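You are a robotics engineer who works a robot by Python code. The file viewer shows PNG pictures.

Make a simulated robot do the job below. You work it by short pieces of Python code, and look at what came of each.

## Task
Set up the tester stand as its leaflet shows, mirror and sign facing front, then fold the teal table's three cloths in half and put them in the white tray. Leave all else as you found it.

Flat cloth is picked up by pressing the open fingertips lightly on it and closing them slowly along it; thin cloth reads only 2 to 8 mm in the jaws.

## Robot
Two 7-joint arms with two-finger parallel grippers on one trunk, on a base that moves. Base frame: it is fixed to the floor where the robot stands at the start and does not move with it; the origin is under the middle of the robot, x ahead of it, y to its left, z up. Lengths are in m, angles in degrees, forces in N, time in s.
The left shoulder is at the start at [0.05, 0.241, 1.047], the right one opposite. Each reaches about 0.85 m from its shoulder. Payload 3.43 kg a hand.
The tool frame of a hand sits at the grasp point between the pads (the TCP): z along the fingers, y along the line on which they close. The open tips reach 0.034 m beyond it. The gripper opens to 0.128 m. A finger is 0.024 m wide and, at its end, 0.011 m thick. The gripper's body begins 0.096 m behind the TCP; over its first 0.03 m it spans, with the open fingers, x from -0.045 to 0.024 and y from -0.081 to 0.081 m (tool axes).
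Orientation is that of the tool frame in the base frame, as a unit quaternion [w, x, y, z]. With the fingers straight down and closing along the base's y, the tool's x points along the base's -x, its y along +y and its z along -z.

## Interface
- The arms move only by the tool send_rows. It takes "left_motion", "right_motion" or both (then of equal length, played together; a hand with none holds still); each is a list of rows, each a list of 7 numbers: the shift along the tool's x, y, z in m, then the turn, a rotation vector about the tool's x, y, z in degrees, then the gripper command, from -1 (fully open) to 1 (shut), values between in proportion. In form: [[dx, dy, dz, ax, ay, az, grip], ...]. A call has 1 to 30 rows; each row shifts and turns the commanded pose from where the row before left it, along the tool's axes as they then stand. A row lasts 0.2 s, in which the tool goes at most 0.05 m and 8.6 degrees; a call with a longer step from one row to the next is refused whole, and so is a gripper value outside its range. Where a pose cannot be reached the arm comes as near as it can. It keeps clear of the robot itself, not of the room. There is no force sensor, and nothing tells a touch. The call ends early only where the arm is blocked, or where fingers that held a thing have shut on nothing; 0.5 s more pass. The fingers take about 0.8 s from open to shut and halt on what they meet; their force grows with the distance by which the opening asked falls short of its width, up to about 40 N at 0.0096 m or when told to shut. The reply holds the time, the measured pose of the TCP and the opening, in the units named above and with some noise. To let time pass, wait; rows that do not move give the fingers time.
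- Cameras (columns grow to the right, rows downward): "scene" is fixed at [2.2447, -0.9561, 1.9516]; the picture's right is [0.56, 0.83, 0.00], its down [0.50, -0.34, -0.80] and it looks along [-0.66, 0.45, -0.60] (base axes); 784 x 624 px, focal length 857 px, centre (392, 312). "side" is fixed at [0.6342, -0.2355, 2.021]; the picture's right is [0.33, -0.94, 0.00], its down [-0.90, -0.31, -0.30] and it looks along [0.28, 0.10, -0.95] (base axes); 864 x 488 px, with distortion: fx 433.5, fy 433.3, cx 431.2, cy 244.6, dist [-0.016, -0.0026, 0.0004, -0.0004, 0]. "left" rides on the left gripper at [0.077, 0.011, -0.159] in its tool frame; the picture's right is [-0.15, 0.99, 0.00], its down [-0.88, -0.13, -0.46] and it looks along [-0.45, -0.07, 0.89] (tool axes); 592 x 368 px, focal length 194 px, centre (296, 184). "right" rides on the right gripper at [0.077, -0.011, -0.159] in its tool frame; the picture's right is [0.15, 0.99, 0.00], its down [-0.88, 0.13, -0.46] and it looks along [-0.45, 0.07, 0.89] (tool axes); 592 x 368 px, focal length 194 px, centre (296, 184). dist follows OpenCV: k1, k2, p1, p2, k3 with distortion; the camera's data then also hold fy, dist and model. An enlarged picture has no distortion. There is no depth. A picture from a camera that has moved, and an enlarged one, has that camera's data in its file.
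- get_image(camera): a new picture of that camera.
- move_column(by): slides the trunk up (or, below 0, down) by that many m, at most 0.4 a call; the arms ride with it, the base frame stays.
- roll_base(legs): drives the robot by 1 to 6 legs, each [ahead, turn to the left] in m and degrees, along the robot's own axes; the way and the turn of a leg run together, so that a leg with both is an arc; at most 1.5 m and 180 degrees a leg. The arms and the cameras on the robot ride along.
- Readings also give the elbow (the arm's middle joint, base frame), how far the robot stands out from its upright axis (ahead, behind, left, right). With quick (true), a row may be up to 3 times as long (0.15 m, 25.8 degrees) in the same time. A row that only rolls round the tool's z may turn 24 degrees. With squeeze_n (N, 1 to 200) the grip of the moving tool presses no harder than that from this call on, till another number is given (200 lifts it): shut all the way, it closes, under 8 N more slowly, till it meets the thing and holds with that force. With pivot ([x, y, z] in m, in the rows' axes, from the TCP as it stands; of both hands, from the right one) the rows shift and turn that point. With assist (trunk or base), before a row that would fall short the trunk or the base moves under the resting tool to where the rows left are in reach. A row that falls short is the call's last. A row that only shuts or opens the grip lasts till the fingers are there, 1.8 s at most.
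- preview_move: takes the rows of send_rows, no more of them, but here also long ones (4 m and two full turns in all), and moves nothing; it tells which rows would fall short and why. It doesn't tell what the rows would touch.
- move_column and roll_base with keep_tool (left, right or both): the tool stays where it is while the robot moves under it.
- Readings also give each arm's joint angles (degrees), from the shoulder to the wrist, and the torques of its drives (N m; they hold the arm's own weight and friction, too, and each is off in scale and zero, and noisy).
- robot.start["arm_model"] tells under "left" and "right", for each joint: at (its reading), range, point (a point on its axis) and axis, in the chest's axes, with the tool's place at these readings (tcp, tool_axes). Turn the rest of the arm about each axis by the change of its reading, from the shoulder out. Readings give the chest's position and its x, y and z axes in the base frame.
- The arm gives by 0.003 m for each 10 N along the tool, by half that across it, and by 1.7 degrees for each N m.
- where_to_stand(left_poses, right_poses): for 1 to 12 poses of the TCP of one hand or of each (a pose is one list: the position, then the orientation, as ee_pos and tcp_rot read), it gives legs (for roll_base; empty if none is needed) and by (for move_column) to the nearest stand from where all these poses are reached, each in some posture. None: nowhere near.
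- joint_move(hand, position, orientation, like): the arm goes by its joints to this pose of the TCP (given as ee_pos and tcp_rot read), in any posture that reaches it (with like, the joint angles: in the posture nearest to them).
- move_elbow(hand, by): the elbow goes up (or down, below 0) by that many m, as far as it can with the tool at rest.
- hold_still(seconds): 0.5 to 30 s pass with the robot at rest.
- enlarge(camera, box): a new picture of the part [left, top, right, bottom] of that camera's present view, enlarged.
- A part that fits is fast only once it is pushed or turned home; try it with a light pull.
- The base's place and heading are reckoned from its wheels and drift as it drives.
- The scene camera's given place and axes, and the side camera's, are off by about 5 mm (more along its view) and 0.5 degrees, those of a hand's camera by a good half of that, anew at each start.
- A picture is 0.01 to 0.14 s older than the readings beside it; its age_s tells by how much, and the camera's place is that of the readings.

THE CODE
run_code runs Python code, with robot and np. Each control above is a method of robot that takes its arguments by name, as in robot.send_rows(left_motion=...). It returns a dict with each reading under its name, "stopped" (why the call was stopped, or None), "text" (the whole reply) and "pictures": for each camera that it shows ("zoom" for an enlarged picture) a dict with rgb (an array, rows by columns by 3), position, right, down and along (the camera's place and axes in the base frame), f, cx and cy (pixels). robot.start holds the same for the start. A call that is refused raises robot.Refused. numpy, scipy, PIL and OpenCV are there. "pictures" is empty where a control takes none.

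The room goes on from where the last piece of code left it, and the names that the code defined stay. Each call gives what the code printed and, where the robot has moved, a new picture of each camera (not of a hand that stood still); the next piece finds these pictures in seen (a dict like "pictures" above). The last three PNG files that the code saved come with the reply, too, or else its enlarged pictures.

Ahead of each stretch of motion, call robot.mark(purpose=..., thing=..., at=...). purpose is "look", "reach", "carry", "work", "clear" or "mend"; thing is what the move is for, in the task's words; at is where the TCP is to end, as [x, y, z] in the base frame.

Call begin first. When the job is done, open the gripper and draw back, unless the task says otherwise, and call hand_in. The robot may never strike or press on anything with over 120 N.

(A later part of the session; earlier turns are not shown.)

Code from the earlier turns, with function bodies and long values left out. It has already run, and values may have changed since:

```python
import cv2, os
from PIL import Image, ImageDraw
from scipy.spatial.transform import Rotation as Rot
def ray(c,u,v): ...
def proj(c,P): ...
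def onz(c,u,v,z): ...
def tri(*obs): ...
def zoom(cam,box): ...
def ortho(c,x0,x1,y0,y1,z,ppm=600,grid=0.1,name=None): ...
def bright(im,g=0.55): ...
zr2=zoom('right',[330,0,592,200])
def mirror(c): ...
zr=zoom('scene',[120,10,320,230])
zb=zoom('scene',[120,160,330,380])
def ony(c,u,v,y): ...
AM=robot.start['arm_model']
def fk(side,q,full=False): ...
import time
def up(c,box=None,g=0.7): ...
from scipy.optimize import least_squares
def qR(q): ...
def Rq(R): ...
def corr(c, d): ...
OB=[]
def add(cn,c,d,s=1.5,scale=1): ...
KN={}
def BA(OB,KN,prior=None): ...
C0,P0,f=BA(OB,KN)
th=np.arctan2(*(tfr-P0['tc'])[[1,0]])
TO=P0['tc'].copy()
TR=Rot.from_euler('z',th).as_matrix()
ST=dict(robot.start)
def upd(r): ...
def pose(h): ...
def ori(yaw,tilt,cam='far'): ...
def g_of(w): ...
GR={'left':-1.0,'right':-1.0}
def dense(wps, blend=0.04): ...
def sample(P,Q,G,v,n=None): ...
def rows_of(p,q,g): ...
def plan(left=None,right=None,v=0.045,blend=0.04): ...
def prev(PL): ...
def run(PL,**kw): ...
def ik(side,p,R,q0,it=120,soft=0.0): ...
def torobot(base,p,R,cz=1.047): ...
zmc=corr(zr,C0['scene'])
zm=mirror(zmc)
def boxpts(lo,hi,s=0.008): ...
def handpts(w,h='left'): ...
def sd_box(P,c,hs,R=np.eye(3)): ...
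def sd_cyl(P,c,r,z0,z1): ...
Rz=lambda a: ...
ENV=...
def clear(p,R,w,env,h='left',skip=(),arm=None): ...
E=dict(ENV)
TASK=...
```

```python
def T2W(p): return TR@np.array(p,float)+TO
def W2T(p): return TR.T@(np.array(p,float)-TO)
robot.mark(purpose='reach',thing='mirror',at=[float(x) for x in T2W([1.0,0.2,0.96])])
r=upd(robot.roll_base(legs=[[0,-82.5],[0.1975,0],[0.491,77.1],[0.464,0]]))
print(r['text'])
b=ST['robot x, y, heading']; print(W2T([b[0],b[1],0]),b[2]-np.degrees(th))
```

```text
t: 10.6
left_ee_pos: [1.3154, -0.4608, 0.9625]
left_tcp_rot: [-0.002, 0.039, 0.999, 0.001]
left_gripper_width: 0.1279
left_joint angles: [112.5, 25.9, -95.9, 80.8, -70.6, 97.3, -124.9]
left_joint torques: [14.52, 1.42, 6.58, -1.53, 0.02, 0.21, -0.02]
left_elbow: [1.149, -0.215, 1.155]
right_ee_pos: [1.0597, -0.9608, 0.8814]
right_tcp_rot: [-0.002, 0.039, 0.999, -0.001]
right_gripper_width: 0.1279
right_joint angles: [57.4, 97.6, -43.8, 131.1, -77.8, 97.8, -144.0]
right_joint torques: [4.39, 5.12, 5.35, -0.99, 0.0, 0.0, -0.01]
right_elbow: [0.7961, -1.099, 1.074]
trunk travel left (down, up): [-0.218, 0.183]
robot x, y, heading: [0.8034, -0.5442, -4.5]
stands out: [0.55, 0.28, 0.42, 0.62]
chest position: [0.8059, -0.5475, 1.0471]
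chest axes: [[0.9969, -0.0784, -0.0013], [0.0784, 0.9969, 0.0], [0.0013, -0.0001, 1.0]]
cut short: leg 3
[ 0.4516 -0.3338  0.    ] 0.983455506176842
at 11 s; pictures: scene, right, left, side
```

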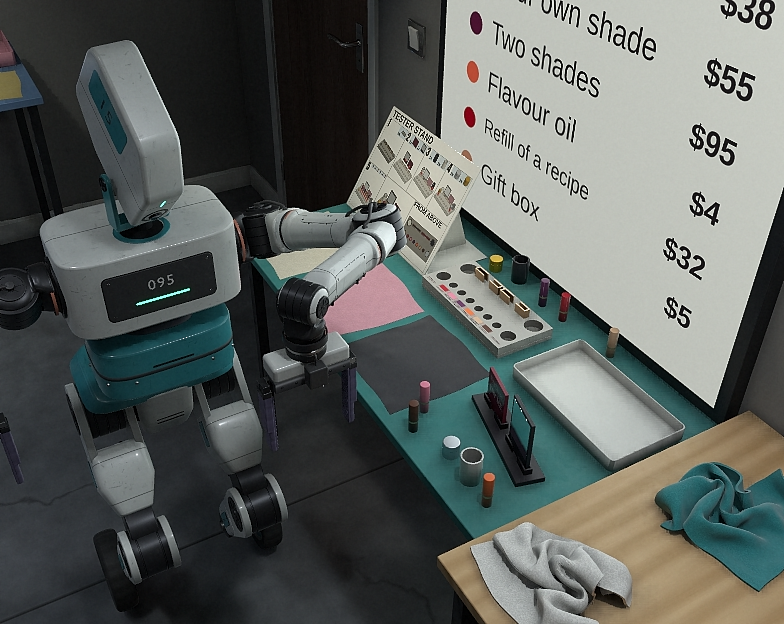

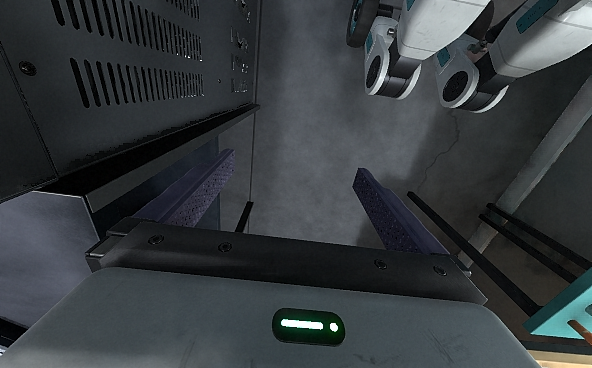

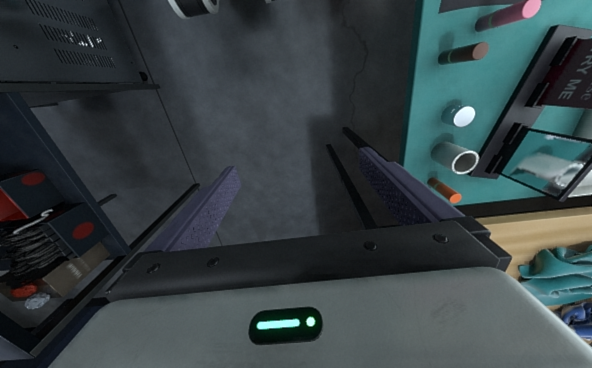

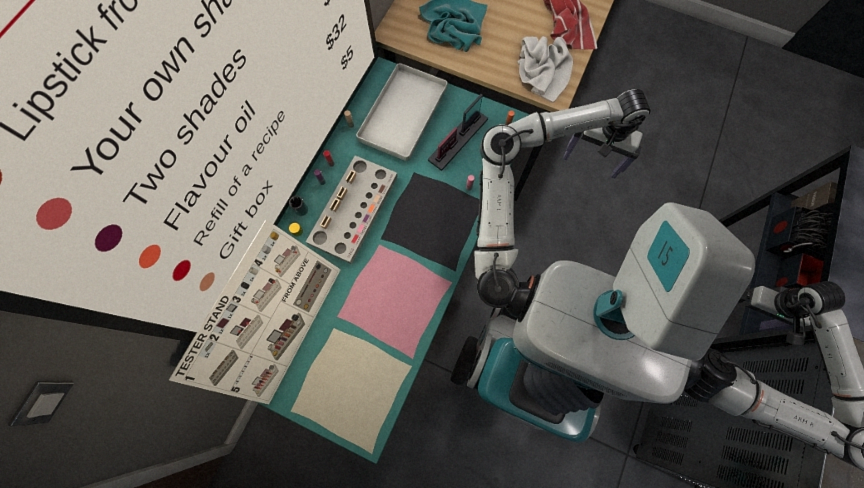

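```python
zl1=zoom('left',[400,0,592,220]); Image.fromarray(cv2.resize(up(zl1),None,fx=2,fy=2,interpolation=cv2.INTER_CUBIC)).save('a.png')
print(zl1['rgb'].shape)
for k in('cocoa','rose','silver','white','coral'): print(k,proj(zl1,P0[k])*2)
zd_leaf=zoom('side',[165,220,345,410]); 
# unwarp the leaflet
Image.fromarray(np.rot90(up(zd_leaf),-1)).save('b.png')
```

```text
(368, 592, 3)
cocoa [776.669  207.9188]
rose [937.279   73.5039]
silver [728.5298 416.1493]
white [730.2654 566.7163]
coral [701.0707 680.9629]
at 11 s; pictures: a.png, b.png
```

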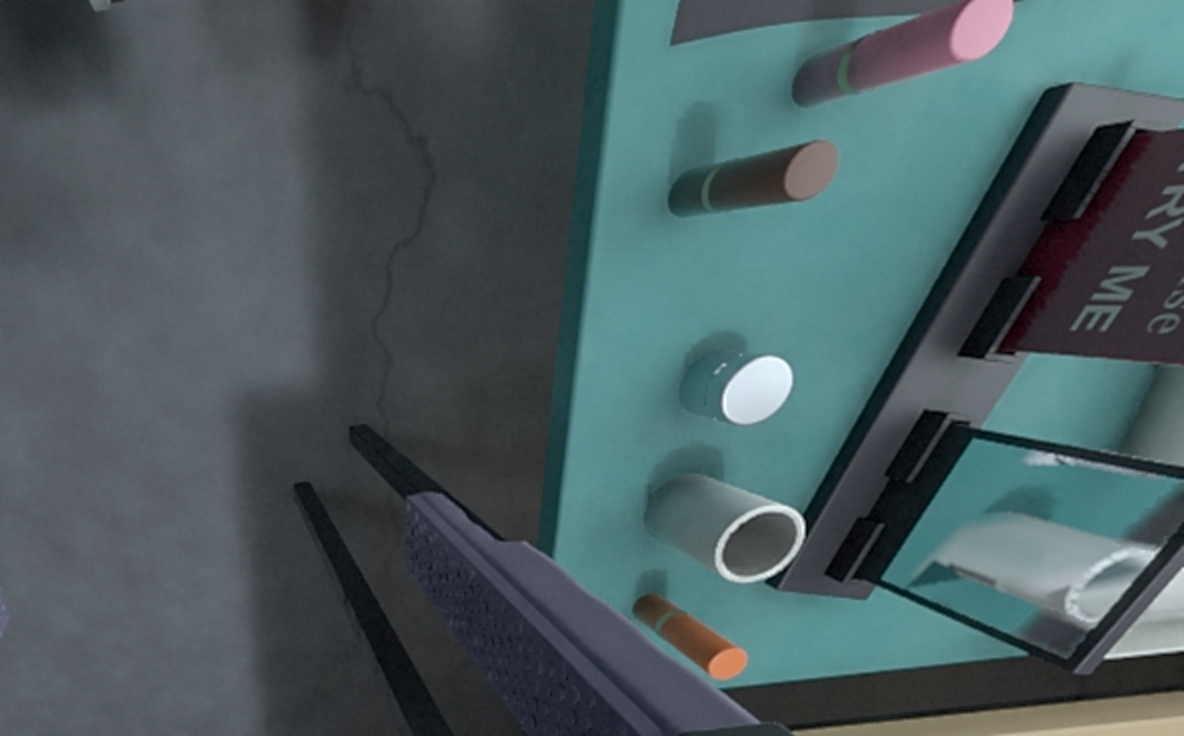

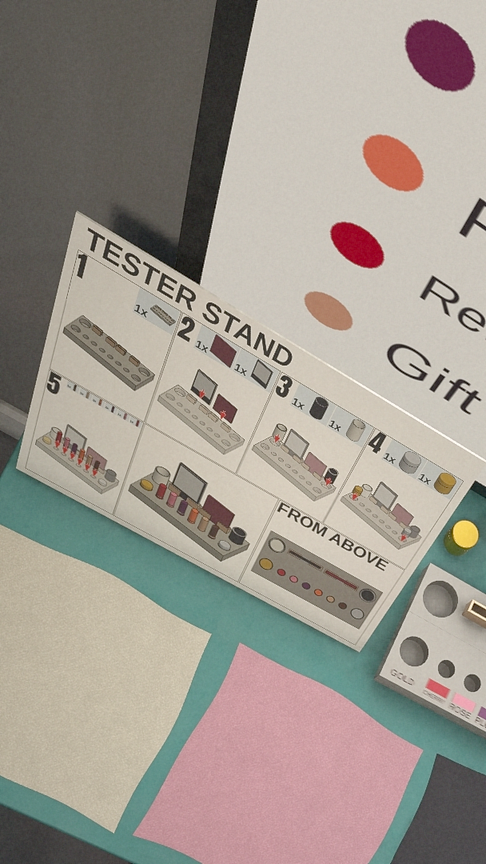

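```python
ob={'cocoa':(811,170),'rose':(981,29),'silver':(757,389),'white':(760,543),'coral':(728,663)}
A=np.array([onz(zl1,u/2,v/2,P0[k][2]) for k,(u,v) in ob.items()]); B=np.array([P0[k] for k in ob])
def rigid2(A,B): # B = R A + t
    a=A[:,:2]-A[:,:2].mean(0);b=B[:,:2]-B[:,:2].mean(0); ang=np.arctan2((a[:,0]*b[:,1]-a[:,1]*b[:,0]).sum(),(a*b).sum())
    R=Rz(np.degrees(ang)); t=B.mean(0)-R@A.mean(0);t[2]=0; return np.degrees(ang),t,(A@R.T+t-B)[:,:2]
ang,t,e=rigid2(A,B); print(ang,t,e*1000)
b=ST['robot x, y, heading']; bt=Rz(ang)@[b[0],b[1],0]+t; print('true base T',W2T(bt),b[2]+ang-np.degrees(th))
zs_slot=zoom('scene',[440,240,570,344]);zd_slot=zoom('side',[283,165,427,246]);zs_rack=zoom('scene',[440,365,570,490])
```

```text
-0.40222425433413017 [ 0.0115 -0.0028  0.    ] [[-0.3457 -0.6248]
 [ 0.1636  0.536 ]
 [-0.5969 -0.0599]
 [-0.3504  0.3502]
 [ 1.1293 -0.2016]]
true base T [ 0.46   -0.3414  0.    ] 0.5812312518427118
at 11 s; pictures: 038_zoom.png, 039_zoom.png, 040_zoom.png
```

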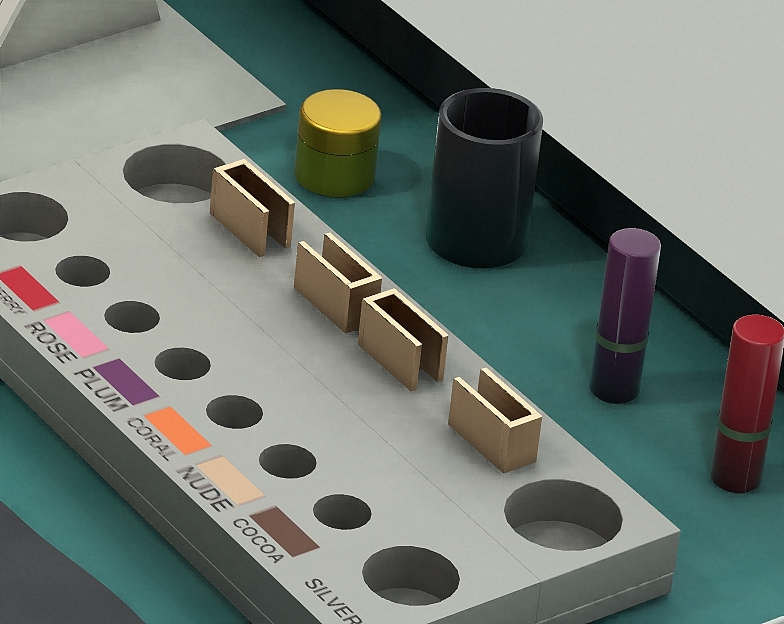

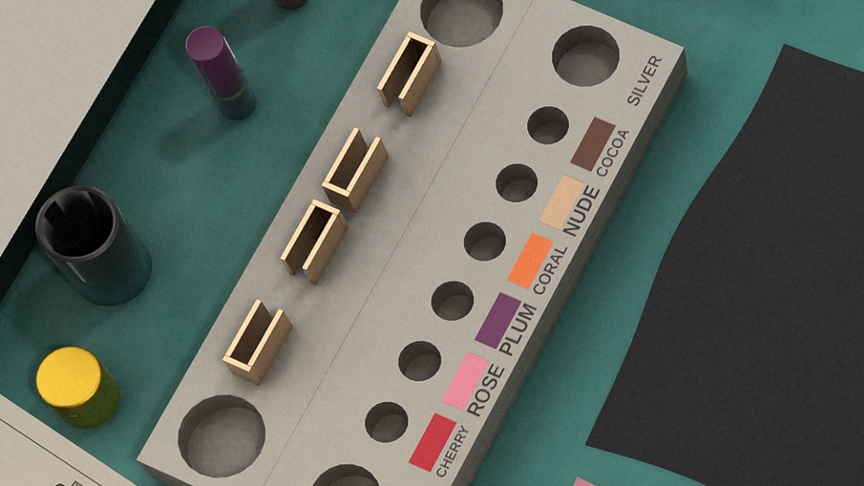

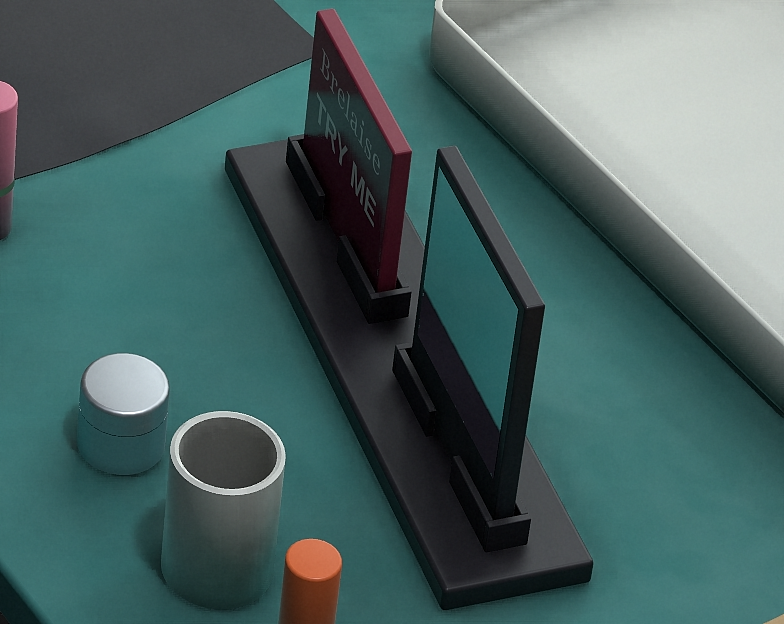

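```python
r=upd(robot.roll_base(legs=[[0.292,44.4]]))
print(r['text'])
b=ST['robot x, y, heading']; bt=Rz(ang)@[b[0],b[1],0]+t; print('true base T',W2T(bt),b[2]+ang-np.degrees(th))
```

```text
t: 13.3
left_ee_pos: [1.3731, -0.0375, 0.9629]
left_tcp_rot: [-0.001, -0.347, 0.938, 0.0]
left_gripper_width: 0.1279
left_joint angles: [112.5, 25.9, -95.9, 80.8, -70.7, 97.3, -124.9]
left_joint torques: [15.48, 1.45, 6.38, -1.87, 0.05, 0.27, -0.02]
left_elbow: [1.081, 0.019, 1.155]
right_ee_pos: [1.5452, -0.5719, 0.8817]
right_tcp_rot: [-0.001, -0.347, 0.938, -0.001]
right_gripper_width: 0.1279
right_joint angles: [57.4, 97.8, -43.8, 131.3, -77.7, 97.6, -144.0]
right_joint torques: [4.86, 5.27, 5.24, -1.01, 0.04, 0.0, -0.01]
right_elbow: [1.457, -0.856, 1.074]
trunk travel left (down, up): [-0.218, 0.183]
robot x, y, heading: [1.0734, -0.4572, 40.5]
stands out: [0.55, 0.28, 0.42, 0.62]
chest position: [1.0739, -0.4594, 1.0471]
chest axes: [[0.7601, 0.6498, -0.0002], [-0.6498, 0.7601, 0.0], [0.0001, 0.0002, 1.0]]
true base T [ 0.7212 -0.2309  0.    ] 45.58123125184271
at 13 s; pictures: scene, right, left, side
```

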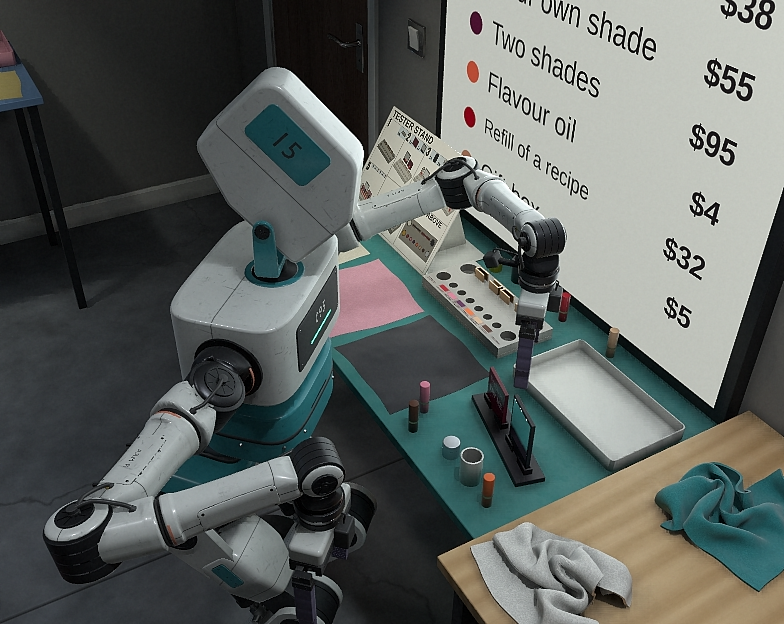

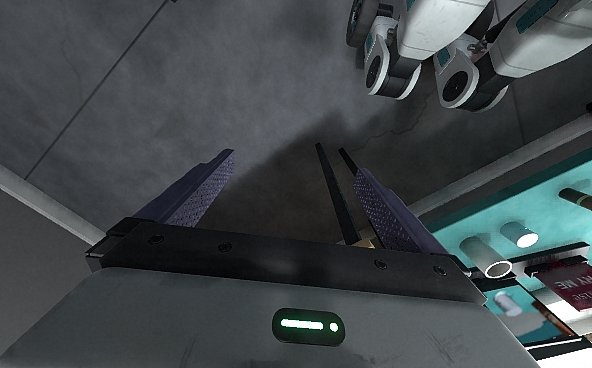

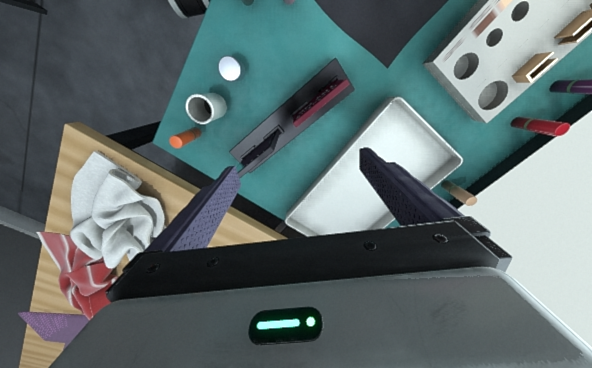

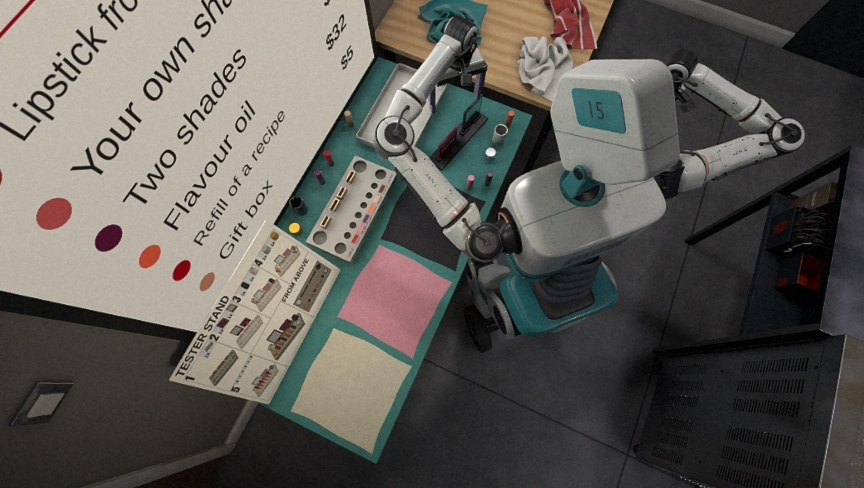

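```python
def hi(cam,k=4,box=None):
    W,H={'left':(592,368),'right':(592,368),'scene':(784,624),'side':(864,488)}[cam]
    tw,thh=W/k,H/k; 
    if box is None: box=[0,0,W,H]
    nx=int(np.ceil((box[2]-box[0])/tw-1e-6));ny=int(np.ceil((box[3]-box[1])/thh-1e-6))
    x0=min(box[0],W-nx*tw);y0=min(box[1],H-ny*thh)
    T=[[zoom(cam,[x0+i*tw,y0+j*thh,x0+(i+1)*tw,y0+(j+1)*thh]) for i in range(nx)] for j in range(ny)]
    c=dict(T[0][0]); c['rgb']=np.vstack([np.hstack([t['rgb'] for t in row]) for row in T]); A=[t for row in T for t in row]
    for key in('position','right','down','along'): c[key]=np.mean([t[key] for t in A],0)
    c['chk']=max(abs(T[j][i]['cx']+i*W-c['cx'])+abs(T[j][i]['cy']+j*H-c['cy'])+abs(T[j][i]['f']-c['f']) for i in range(nx) for j in range(ny))
    c['sd']=np.std([t['position'] for t in A],0)
    return c
def crop(c,box,s=1,name=None,g=0.7,marks=None,lines=None):
    x0,y0,x1,y1=[int(round(v)) for v in box]; H,W=c['rgb'].shape[:2]; x0=max(x0,0);y0=max(y0,0);x1=min(x1,W);y1=min(y1,H)
    im=cv2.resize(bright(c['rgb'][y0:y1,x0:x1],g),None,fx=s,fy=s,interpolation=cv2.INTER_CUBIC)
    o=dict(c);o['rgb']=im.copy();o['f']=c['f']*s;o['cx']=(c['cx']-x0)*s;o['cy']=(c['cy']-y0)*s
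    if marks is not None:
        for P in marks:
            u,v=proj(o,P); cv2.drawMarker(im,(int(u),int(v)),(255,0,0),cv2.MARKER_CROSS,9,1)
    if lines is not None:
        for L in lines: cv2.polylines(im,[((proj(o,L)-0.5)*16).round().astype(np.int32)],False,(0,255,0),1,cv2.LINE_AA,4)
    if name: Image.fromarray(im).save(name)
    return o
H1=hi('left',4); print(H1['rgb'].shape,H1['chk'],H1['sd'],H1['f'],H1['cx'],H1['cy'])
H1['tool']=pose('left')
a1=crop(H1,[620,180,1460,740],1.4,'a.png'); a2=crop(H1,[1640,0,2368,600],1.5,'b.png'); a3=crop(H1,[780,540,1660,860],1.4,'c.png',g=0.5)
```

```text
(1472, 2368, 3) 0.0 [0. 0. 0.] 774.9 1184.0 736.0
at 13 s; pictures: a.png, b.png, c.png
```

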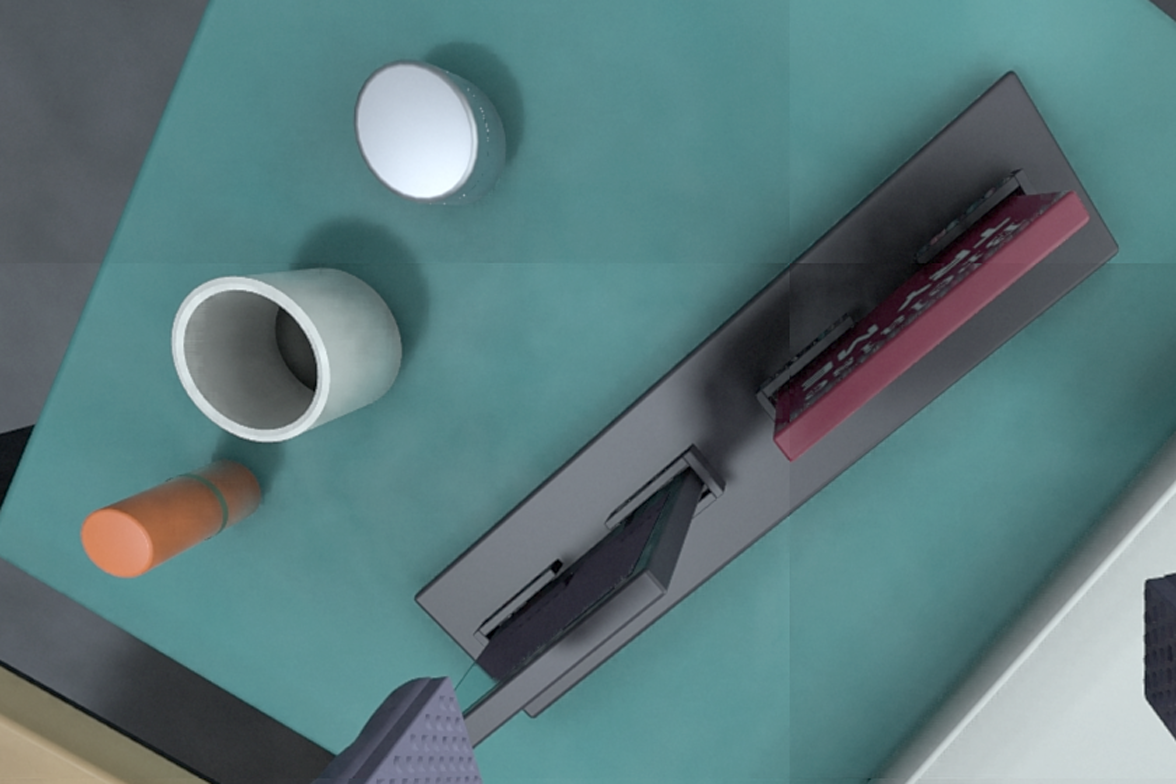

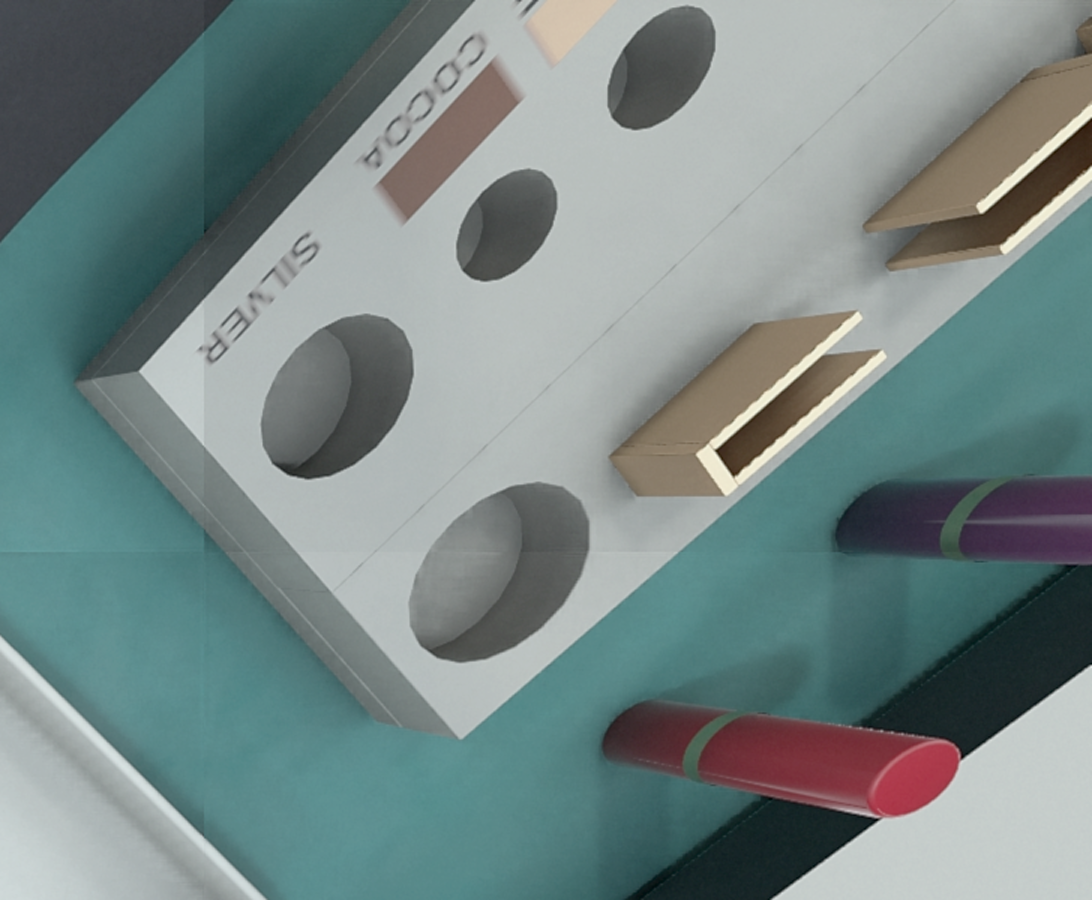

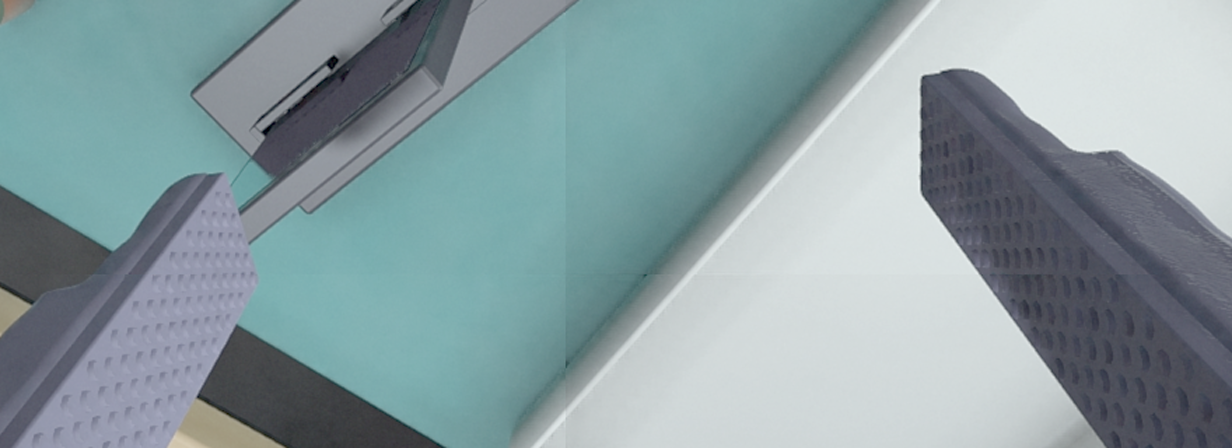

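```python
from scipy.ndimage import map_coordinates, gaussian_filter1d
EP={0:np.array([-np.degrees(th),*(-(TR.T@TO))[:2]])}   # epoch: yaw, tx, ty : T = Rz(yaw) W + t
def compose(e,ang,t):
    tt=Rz(e[0])@t+[e[1],e[2],0]; return np.array([e[0]+ang,tt[0],tt[1]])
EP[1]=compose(EP[0],ang,t);EP[2]=EP[1].copy(); CUR=2
CC={k:v.copy() for k,v in C0.items()};CC['right']=np.zeros(6)
PT={k:W2T(v) for k,v in P0.items() if k not in KN}
def camT(cn,c,ep=None,CCx=None,EPx=None):
    CCx=CC if CCx is None else CCx;EPx=EP if EPx is None else EPx
    o=corr(c,CCx[cn]); e=EPx[0 if cn in('scene','side') else (c.get('ep',CUR) if ep is None else ep)]; R=Rz(e[0])
    o['position']=R@o['position']+[e[1],e[2],0]
    for k in('right','down','along'): o[k]=R@o[k]
    return o
def toT(p,R=None,ep=None,EPx=None):
    e=(EP if EPx is None else EPx)[CUR if ep is None else ep]; M=Rz(e[0]); q=M@np.array(p,float)+[e[1],e[2],0]
    return q if R is None else (q,M@R)
def toW(p,R=None):
    e=EP[CUR]; M=Rz(e[0]); q=M.T@(np.array(p,float)-[e[1],e[2],0]); return q if R is None else (q,M.T@R)
def poseT(h): return toT(*pose(h))
O2=[]  # cn,cam,point,u,v,s
TP={}  # tool-fixed points: name -> (epoch,p,R,local)
def add2(cn,c,d,s=1.5,scale=1,ep=None):
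    if ep is not None: c['ep']=ep
    c.setdefault('ep',CUR)
    for k,(u,v) in d.items(): O2.append((cn,c,k,u/scale,v/scale,s))
for cn,c,k,u,v,s in OB:
    c['ep']=0; O2.append((cn,c,k,u,v,s*1.3))
for k,v in KN.items(): TP[k]=(0,v,np.eye(3),np.zeros(3))
add2('left',zl1,ob,1.5,2,ep=1)
add2('left',a1,dict(silver=(416,130),white=(251,358),coral=(117,541),rack1=(416,599),rack2=(1012,72),signL=(1081,205),signR=(783,448),mirL=(657,583)),3)
add2('left',a2,dict(sFR=(140,371),sBR=(461,739),hSilver=(337,396),hBlack=(500,572),h6=(507,225),h5=(661,68),cherry=(915,779)),3)
p,R=H1['tool']; w=0.1279
for k,(sx,sy),uv in(('f1',(1,-1),(223,173)),('f2',(-1,-1),(258,277)),('f3',(1,1),(921,77)),('f4',(-1,1),(921,190))):
    TP[k]=(2,p,R,np.array([sx*0.012,sy*w/2,0.034])); add2('left',a3,{k:uv},3)
    print(k,proj(a3,p+R@TP[k][3]),uv)
# clip corners (top, outer)
add2('scene',zs_slot,dict(k1a=(214,169),k1b=(244,159),k2a=(352,288),k2b=(381,278),k3a=(363,298),k3b=(394,289),k4a=(511,427),k4b=(542,417)),1.5)
add2('side',zd_slot,dict(k1a=(247,371),k1b=(223,359),k2a=(305,283),k2b=(281,260)) and dict(k1a=(247,371),k1b=(223,359),k3a=(347,196),k3b=(323,186),k2a=(340,210),k2b=(315,200),k4a=(434,42),k4b=(410,32)),1.5)
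add2('left',a2,dict(k4a=(696,447),k4b=(726,496)),3)
GROUPS=[['c1','c2','c3','c4','p1','p2'],['rose','cocoa','coral','plum','cherry','nude'],['h1','h2','h3','h4','h5','h6','hGold','hSilver','hBlack','hWhite','sFR','sBR','sFL'],['k1a','k1b','k2a','k2b','k3a','k3b','k4a','k4b']]
def BA2(verbose=True):
    global CC,EP,PT
    cams=sorted({o[0] for o in O2}); pts=sorted({o[2] for o in O2 if o[2] not in TP}); eps=sorted(k for k in EP if k!=0)
    for k in pts:
        if k not in PT: PT[k]=tri(*[(camT(o[0],o[1]),o[3],o[4]) for o in O2 if o[2]==k])[0]
    G={}
    for o in O2: G.setdefault(id(o[1]),[]).append(o)
    G=[(g[0][0],{a:b for a,b in g[0][1].items() if a!='rgb'},[o[2] for o in g],np.array([o[3:5] for o in g]),np.array([o[5] for o in g])) for g in G.values()]
    x0=np.r_[np.ravel([CC[c] for c in cams]),np.ravel([EP[e]*[np.pi/180,1,1] for e in eps]),np.ravel([PT[k] for k in pts])]
    n1=6*len(cams);n2=n1+3*len(eps)
    def un(x):
        return {**CC,**{c:x[6*i:6*i+6] for i,c in enumerate(cams)}},{0:EP[0],**{e:x[n1+3*i:n1+3*i+3]*[180/np.pi,1,1] for i,e in enumerate(eps)}},dict(zip(pts,x[n2:].reshape(-1,3)))
    def res(x):
        C,E,P=un(x); r=[]
        for k,(e,p,R,l) in TP.items(): P[k]=toT(p+R@l,None,e,E)
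        for cn,c,ks,uv,s in G: r.append(((proj(camT(cn,c,None,C,E),np.array([P[k] for k in ks]))-uv)/s[:,None]).ravel())
        for cn in cams: r.append(C[cn]/((1 if cn in('scene','side') else 0.6)*np.r_[0.005,0.005,0.008,[np.radians(0.5)]*3]))
        for grp in GROUPS:
            zz=np.array([P[k][2] for k in grp if k in P]); r.append((zz-zz.mean())/0.0003)
        for i,e in enumerate(eps): r.append((x[n1+3*i:n1+3*i+3]-x0[n1+3*i:n1+3*i+3])/0.1)
        return np.concatenate(r)
    s=least_squares(res,x0,loss='soft_l1',x_scale=0.01,max_nfev=40); CC,EP,P=un(s.x); PT.update(P)
    i=0;bad=[]
    for cn,c,ks,uv,sg in G:
        for k in ks:
            e=s.fun[i:i+2];i+=2
            if np.abs(e).max()>2.2: bad.append((cn,k,e.round(1).tolist()))
    if verbose:
        print({k:np.r_[v[:3]*1000,np.degrees(v[3:])].round(2).tolist() for k,v in CC.items()},'rms',np.sqrt(np.mean(s.fun**2)).round(2)); print(EP); print('bad',bad)
t0=time.time();BA2();print(time.time()-t0)
for k in sorted(PT): print(k,PT[k])
```

```text
f1 [227.2124 168.7839] (223, 173)
f2 [261.936  279.8149] (258, 277)
f3 [908.1613  71.1848] (921, 77)
f4 [908.9061 191.909 ] (921, 190)
{'left': [0.22, -0.35, 3.68, 0.1, -0.26, -0.1], 'scene': [0.91, 1.95, 0.7, 0.29, 0.66, -0.13], 'side': [2.2, 0.91, 6.87, 0.13, -0.01, 0.02], 'right': [0.0, 0.0, 0.0, 0.0, 0.0, 0.0]} rms 0.36
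{0: array([ 5.4835, -0.4002,  0.1311]), 1: array([ 5.0706, -0.3886,  0.1344]), 2: array([ 4.5335, -0.3814,  0.145 ])}
bad []
2.5162689685821533
bc [1.1482 0.5813 0.7777]
black [0.5524 0.5411 0.8042]
c1 [0.018  0.0206 0.7429]
c2 [0.0203 0.2733 0.7429]
c3 [0.2699 0.2735 0.7429]
c4 [0.2673 0.0207 0.7429]
cherry [0.7348 0.5331 0.8136]
cocoa [0.8794 0.0432 0.8137]
coral [1.1077 0.0628 0.8136]
d5 [0.9874 0.5829 0.9222]
dot1 [0.2356 0.581  1.2845]
dot2 [0.2358 0.583  1.1616]
dot3 [0.2335 0.5842 1.0415]
gold [0.4847 0.5173 0.7751]
h1 [0.5308 0.3605 0.7737]
h2 [0.5668 0.3604 0.7737]
h3 [0.6025 0.3605 0.7737]
h4 [0.6388 0.3605 0.7737]
h5 [0.6748 0.3607 0.7737]
h6 [0.7109 0.3607 0.7737]
hBlack [0.752  0.4323 0.7737]
hGold [0.4864 0.3605 0.7737]
hSilver [0.7549 0.3604 0.7737]
hWhite [0.4894 0.4324 0.7737]
k1a [0.5206 0.4287 0.7952]
k1b [0.521  0.443  0.7953]
k2a [0.6169 0.4286 0.7952]
k2b [0.6165 0.4427 0.7952]
k3a [0.6248 0.4285 0.7953]
k3b [0.6251 0.4427 0.7952]
k4a [0.7207 0.4284 0.7952]
k4b [0.7211 0.4431 0.7952]
mirL [1.007  0.1879 0.8731]
mirR [1.0901 0.1657 0.8725]
nude [0.89   0.5422 0.8137]
p1 [0.2866 0.0277 0.7429]
p2 [0.3021 0.2802 0.7429]
plum [0.6639 0.5271 0.8136]
rack1 [1.1013 0.1321 0.7509]
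rack2 [0.8607 0.1955 0.752 ]
rose [0.8432 0.0909 0.8137]
sBL [0.4616 0.4677 0.7698]
sBR [0.7814 0.4647 0.7737]
sFL [0.4591 0.3159 0.7737]
sFR [0.7812 0.3156 0.7737]
signL [0.8865 0.2196 0.8378]
signR [0.9704 0.1969 0.8381]
silver [0.9715 0.0731 0.7755]
tc [0.001  0.0009 0.7398]
trBL [0.8461 0.4907 0.7764]
trBR [1.1592 0.4934 0.7735]
trFL [0.845  0.3095 0.777 ]
trFR [1.1593 0.3096 0.777 ]
white [1.0428 0.0703 0.804 ]
at 13 s; pictures: none, as the robot has not moved
```

```python
def planT(left=None,right=None,**kw):
    def cv(w):
        if w is None: return None
        return [(toW(x[0]),None if x[1] is None else toW(x[0],x[1])[1],None if len(x)<3 or x[2] is None else (x[2] if isinstance(x[2],int) else g_of(x[2]))) for x in w]
    return plan(cv(left),cv(right),**kw)
def mark(purpose,thing,pT): robot.mark(purpose=purpose,thing=thing,at=[round(float(x),4) for x in toW(pT)])
def shot(cam='left',k=4,box=None):
    c=hi(cam,k,box); c['ep']=CUR
    if cam in('left','right'): c['tool']=pose(cam); c['w']=ST[cam+'_gripper_width']
    return c
def roi(c,cn,pts,pad=60):
    uv=proj(camT(cn,c),np.array(pts)); return [*(uv.min(0)-pad),*(uv.max(0)+pad)]
def view(c,cn,pts,name,pad=60,size=1100,**kw):
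    b=roi(c,cn,pts,pad); H,W=c['rgb'].shape[:2]; b=[max(0,b[0]),max(0,b[1]),min(W,b[2]),min(H,b[3])]
    s=np.floor(min(size/(b[2]-b[0]),size*0.8/(b[3]-b[1]),4)*4)/4; s=max(s,0.5)
    crop(camT(cn,c),b,s,name,**kw); return crop(c,b,s)
mc=(PT['mirL']+PT['mirR'])/2; myaw=np.degrees(np.arctan2(*(PT['mirR']-PT['mirL'])[[1,0]])); print(mc,myaw,poseT('left')[0])
mark('reach','mirror',[mc[0],mc[1],0.863])
PL=planT(left=[([mc[0],mc[1],0.935],ori(myaw,0),0.04)])
print(prev(PL)); run(PL)
H2=shot()
v2=view(H2,'left',[PT['rack1'],PT['rack2'],PT['mirR'],PT['signL'],PT['white'],PT['coral'],PT['silver'],PT['cocoa']],'a.png',marks=[PT[k] for k in('mirL','mirR','signL','signR','rack1','rack2','white','coral','silver','cocoa','rose')])
```

```text
[1.0486 0.1768 0.8728] -14.988548942063948 [0.9904 0.2162 0.9629]
every row is in reach
left n 17 err mm [ 0.2  0.2 -0.3] deg [ 0.13  0.09 -0.06] w 0.0391 q [116.2, 13.0, -108.3, 72.8, -62.3, 87.0, -5.2] chest z 1.0477
at 17 s; pictures: scene, left, side, a.png
```

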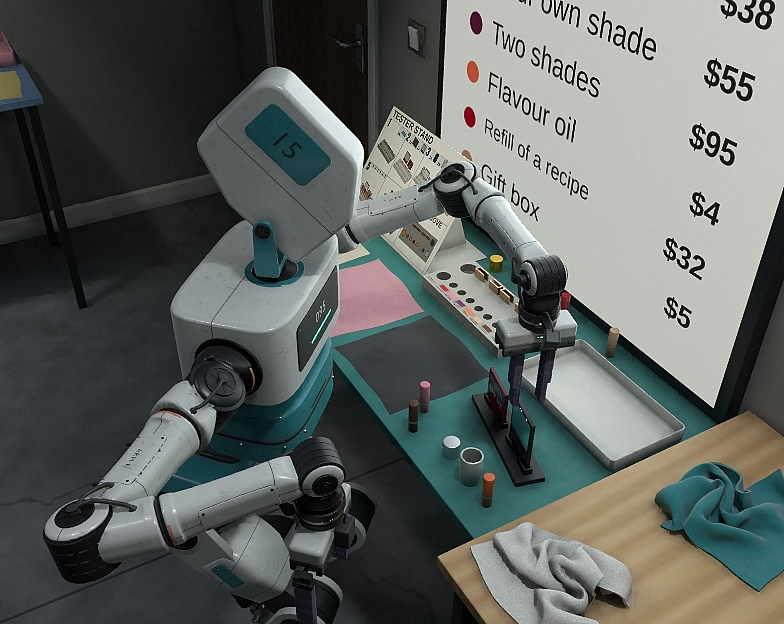

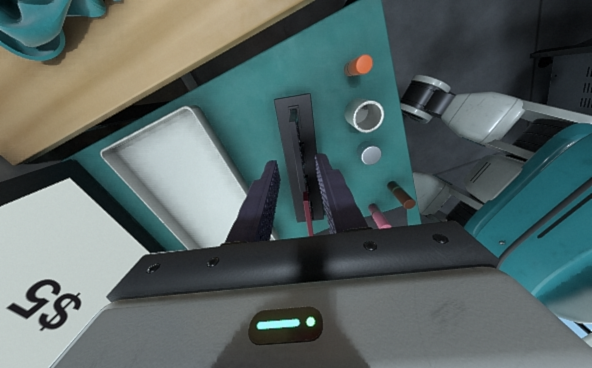

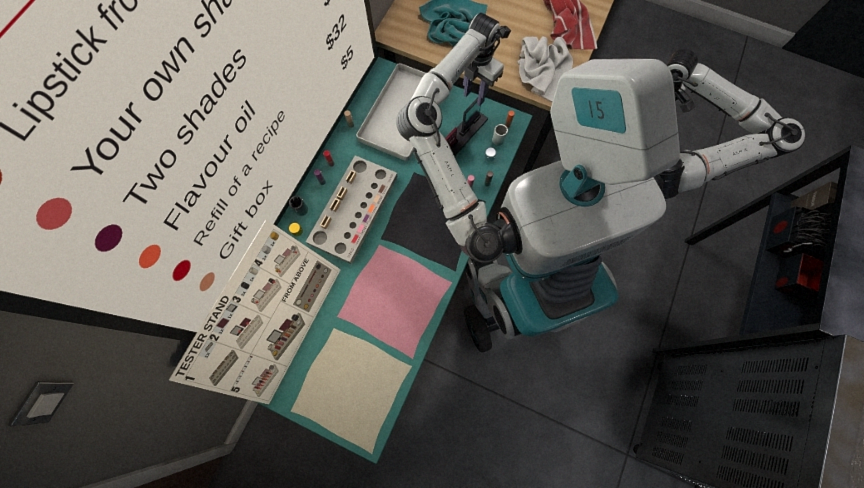

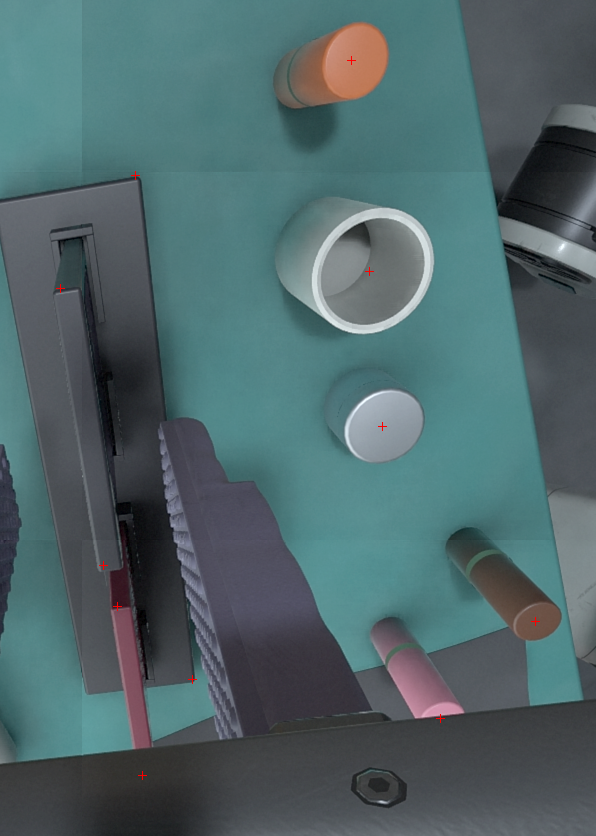

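```python
add2('left',v2,dict(coral=(355,60),white=(372,270),silver=(384,426),cocoa=(537,621),rack1=(140,178),mirR=(67,292),mirL=(109,570),signR=(121,608),rack2=(194,682)),2)
s2=zoom('scene',[460,345,590,449]); s2['ep']=0
p,R=pose('left');w=ST['left_gripper_width']
def finger_lines(p,R,w):
    L=[]
    for s in(-1,1):
        q=np.array([[0.012,s*w/2,0.034],[-0.012,s*w/2,0.034],[-0.012,s*(w/2+0.011),0.034],[0.012,s*(w/2+0.011),0.034],[0.012,s*w/2,0.034],[0.012,s*w/2,0.0]]); L.append(q@R.T+p)
    return L
pT,RT=poseT('left')
crop(camT('scene',s2),[200,100,620,620],2,'a.png',g=0.5,lines=finger_lines(pT,RT,w)); s2c=crop(s2,[200,100,620,620],2)
f2=view(H2,'left',np.vstack(finger_lines(pT,RT,w)),'b.png',g=0.45,lines=finger_lines(pT,RT,w))
```

```text
at 17 s; pictures: a.png, b.png
```

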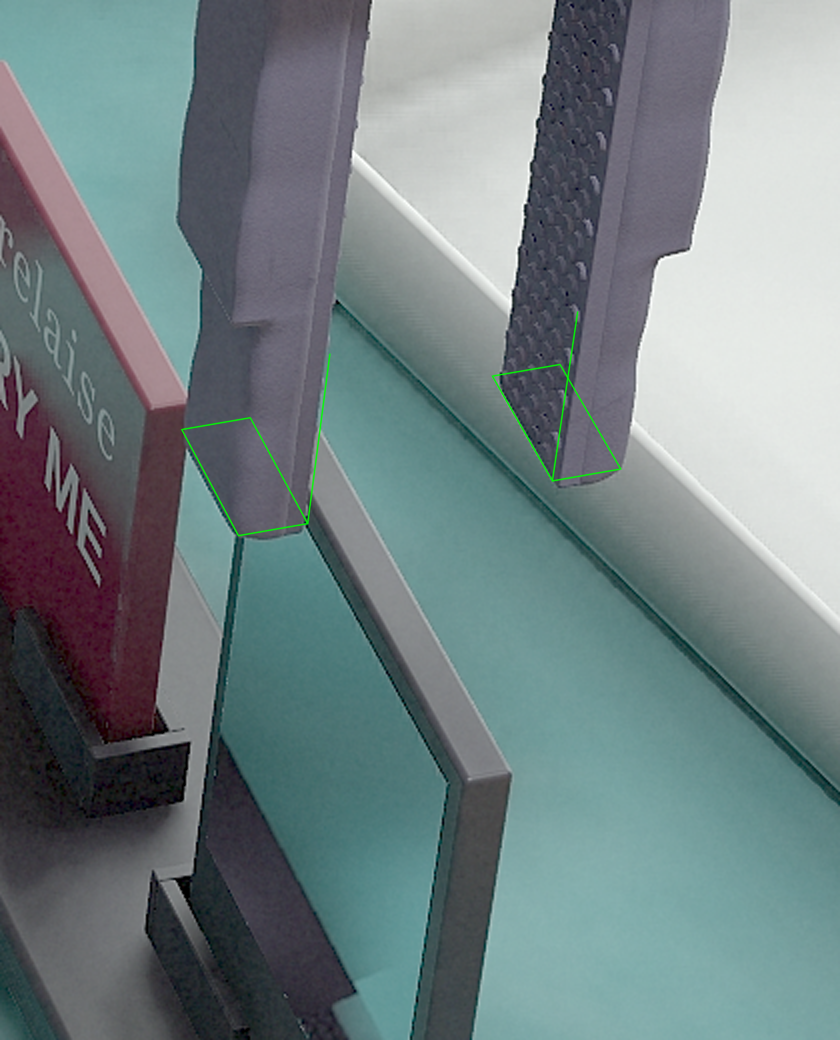

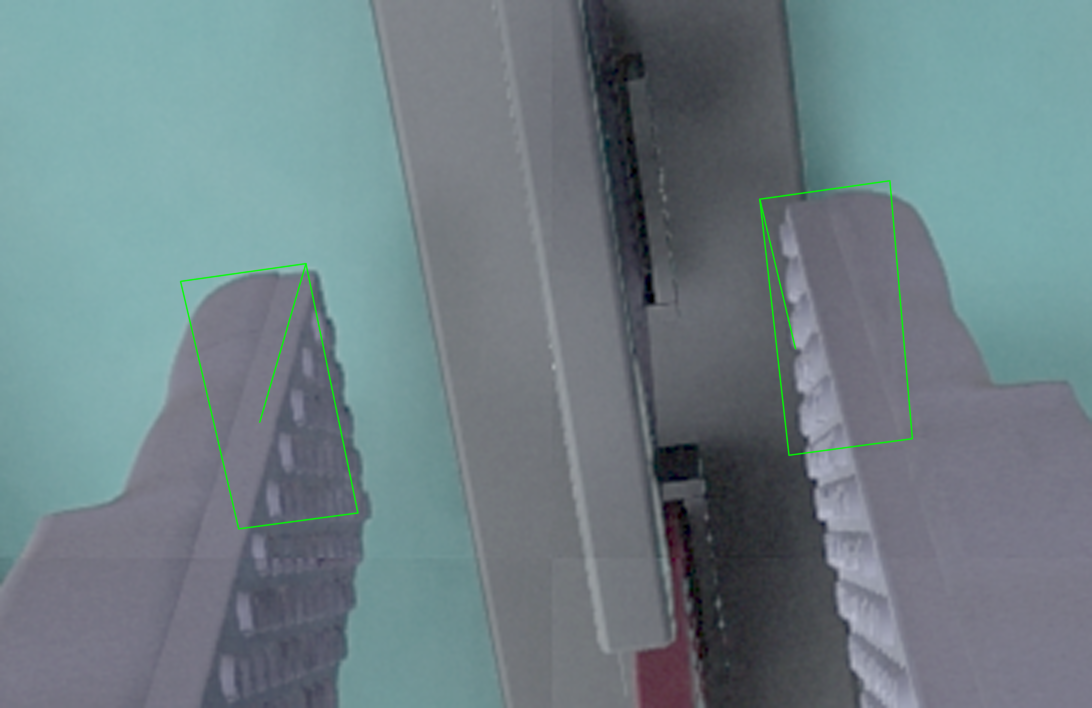

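```python
for k in('f1','f2','f3','f4'):
    e,p_,R_,l=TP[k]; TP[k]=(e,p_,R_,np.array([l[0],np.sign(l[1])*(0.1279/2+0.0008),0.034]))
p,R=pose('left');w=ST['left_gripper_width']
TP['g1']=(2,p,R,np.array([0.012,-(w/2+0.0008),0.034]));TP['g2']=(2,p,R,np.array([0.012,(w/2+0.0008),0.034]))
add2('left',f2,dict(g1=(316,271),g2=(789,204)),4)
add2('scene',s2c,dict(g1=(557,486),g2=(304,531),mirR=(488,775),signR=(167,407)),2.5)
BA2()
for k in('mirL','mirR','signL','signR','k1a','k1b','k2a','k2b','k3a','k3b','k4a','k4b','h1','c1'): print(k,PT[k])
print('mirror w',np.linalg.norm(PT['mirL']-PT['mirR']),'sign w',np.linalg.norm(PT['signL']-PT['signR']))
c=camT('left',v2);z=PT['mirR'][2]; print('thick',np.linalg.norm(onz(c,55,293,z)-onz(c,79,291,z)))
c=camT('scene',s2c); print('thick',np.linalg.norm(onz(c,467,777,z)-onz(c,510,773,z)),np.linalg.norm(onz(c,148,410,PT['signR'][2])-onz(c,187,404,PT['signR'][2])))
ortho(camT('side',zd_slot),0.51,0.73,0.405,0.465,PT['k1a'][2],ppm=5000,grid=0.01,name='a.png')
ortho(camT('scene',zs_slot),0.51,0.73,0.405,0.465,PT['k1a'][2],ppm=5000,grid=0.01,name='b.png')
Image.fromarray(np.vstack([np.array(Image.open('a.png')),np.array(Image.open('b.png'))])).save('c.png'); os.remove('a.png');os.remove('b.png')
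```

```text
{'left': [-1.08, -0.94, 1.29, -0.05, -0.11, -0.24], 'scene': [1.57, 2.5, -1.94, 0.32, 0.65, -0.2], 'side': [2.44, 0.5, 3.97, 0.16, 0.01, -0.02], 'right': [0.0, 0.0, 0.0, 0.0, 0.0, 0.0]} rms 0.43
{0: array([ 5.4835, -0.4002,  0.1311]), 1: array([ 4.7366, -0.385 ,  0.1419]), 2: array([ 4.3612, -0.3801,  0.1499])}
bad [('left', 'g2', [-3.0, -0.1])]
mirL [1.008  0.1877 0.8754]
mirR [1.0915 0.1657 0.875 ]
signL [0.8876 0.2194 0.8395]
signR [0.9716 0.1967 0.8399]
k1a [0.5212 0.4287 0.7968]
k1b [0.5215 0.4429 0.7969]
k2a [0.6176 0.4285 0.7969]
k2b [0.6172 0.4427 0.7969]
k3a [0.6255 0.4285 0.7969]
k3b [0.6258 0.4427 0.7969]
k4a [0.7214 0.4285 0.7969]
k4b [0.7218 0.4432 0.7969]
h1 [0.5314 0.3604 0.7753]
c1 [0.0183 0.0198 0.7442]
mirror w 0.08636880463910995 sign w 0.08697892579900553
thick 0.006499093851212608
thick 0.006597402673743726 0.006590761196681276
at 17 s; pictures: c.png
```

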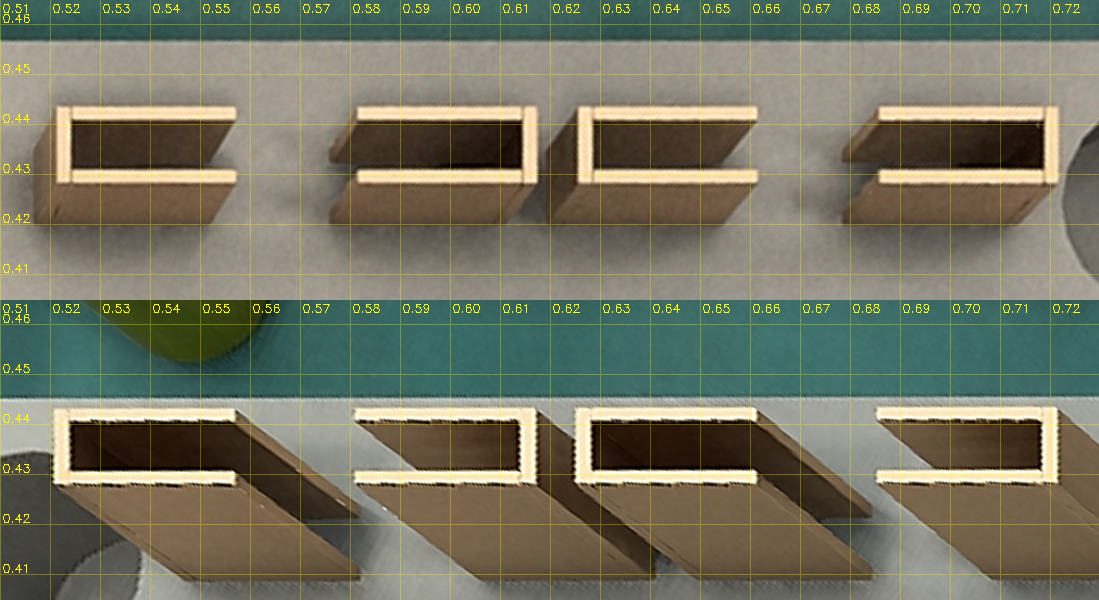

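```python
def grip(h,N,g=1.0):
    r=upd(robot.send_rows(**{h+'_motion':[[0,0,0,0,0,0,g]]},squeeze_n=N)); GR[h]=g
    print('grip',h,ST[h+'_gripper_width'],'t',ST['t']); return r
mc=(PT['mirL']+PT['mirR'])/2; myaw=np.degrees(np.arctan2(*(PT['mirR']-PT['mirL'])[[1,0]]))
run(planT(left=[([mc[0],mc[1],0.865],ori(myaw,0),0.025)],v=0.03))
grip('left',20)
gp=poseT('left'); print(gp[0])
H3=shot(box=[222,46,370,276]); v3=view(H3,'left',[PT['rack1'],PT['mirR']+[0.03,0.03,0],PT['mirL']+[0,0.03,0],PT['mirL']-[0,0.03,0],PT['mirR']-[0,0.03,0]],'a.png',g=0.5,marks=[PT['mirL'],PT['mirR']])
```

```text
left n 4 err mm [-0.2  0.1  0.2] deg [-0.17 -0.32 -0.1 ] w 0.0241 q [110.3, 14.2, -111.1, 77.5, -67.0, 79.3, -2.1] chest z 1.0477
grip left 0.0078 t 20.7
[1.0495 0.1769 0.8652]
at 21 s; pictures: scene, left, side, a.png
```

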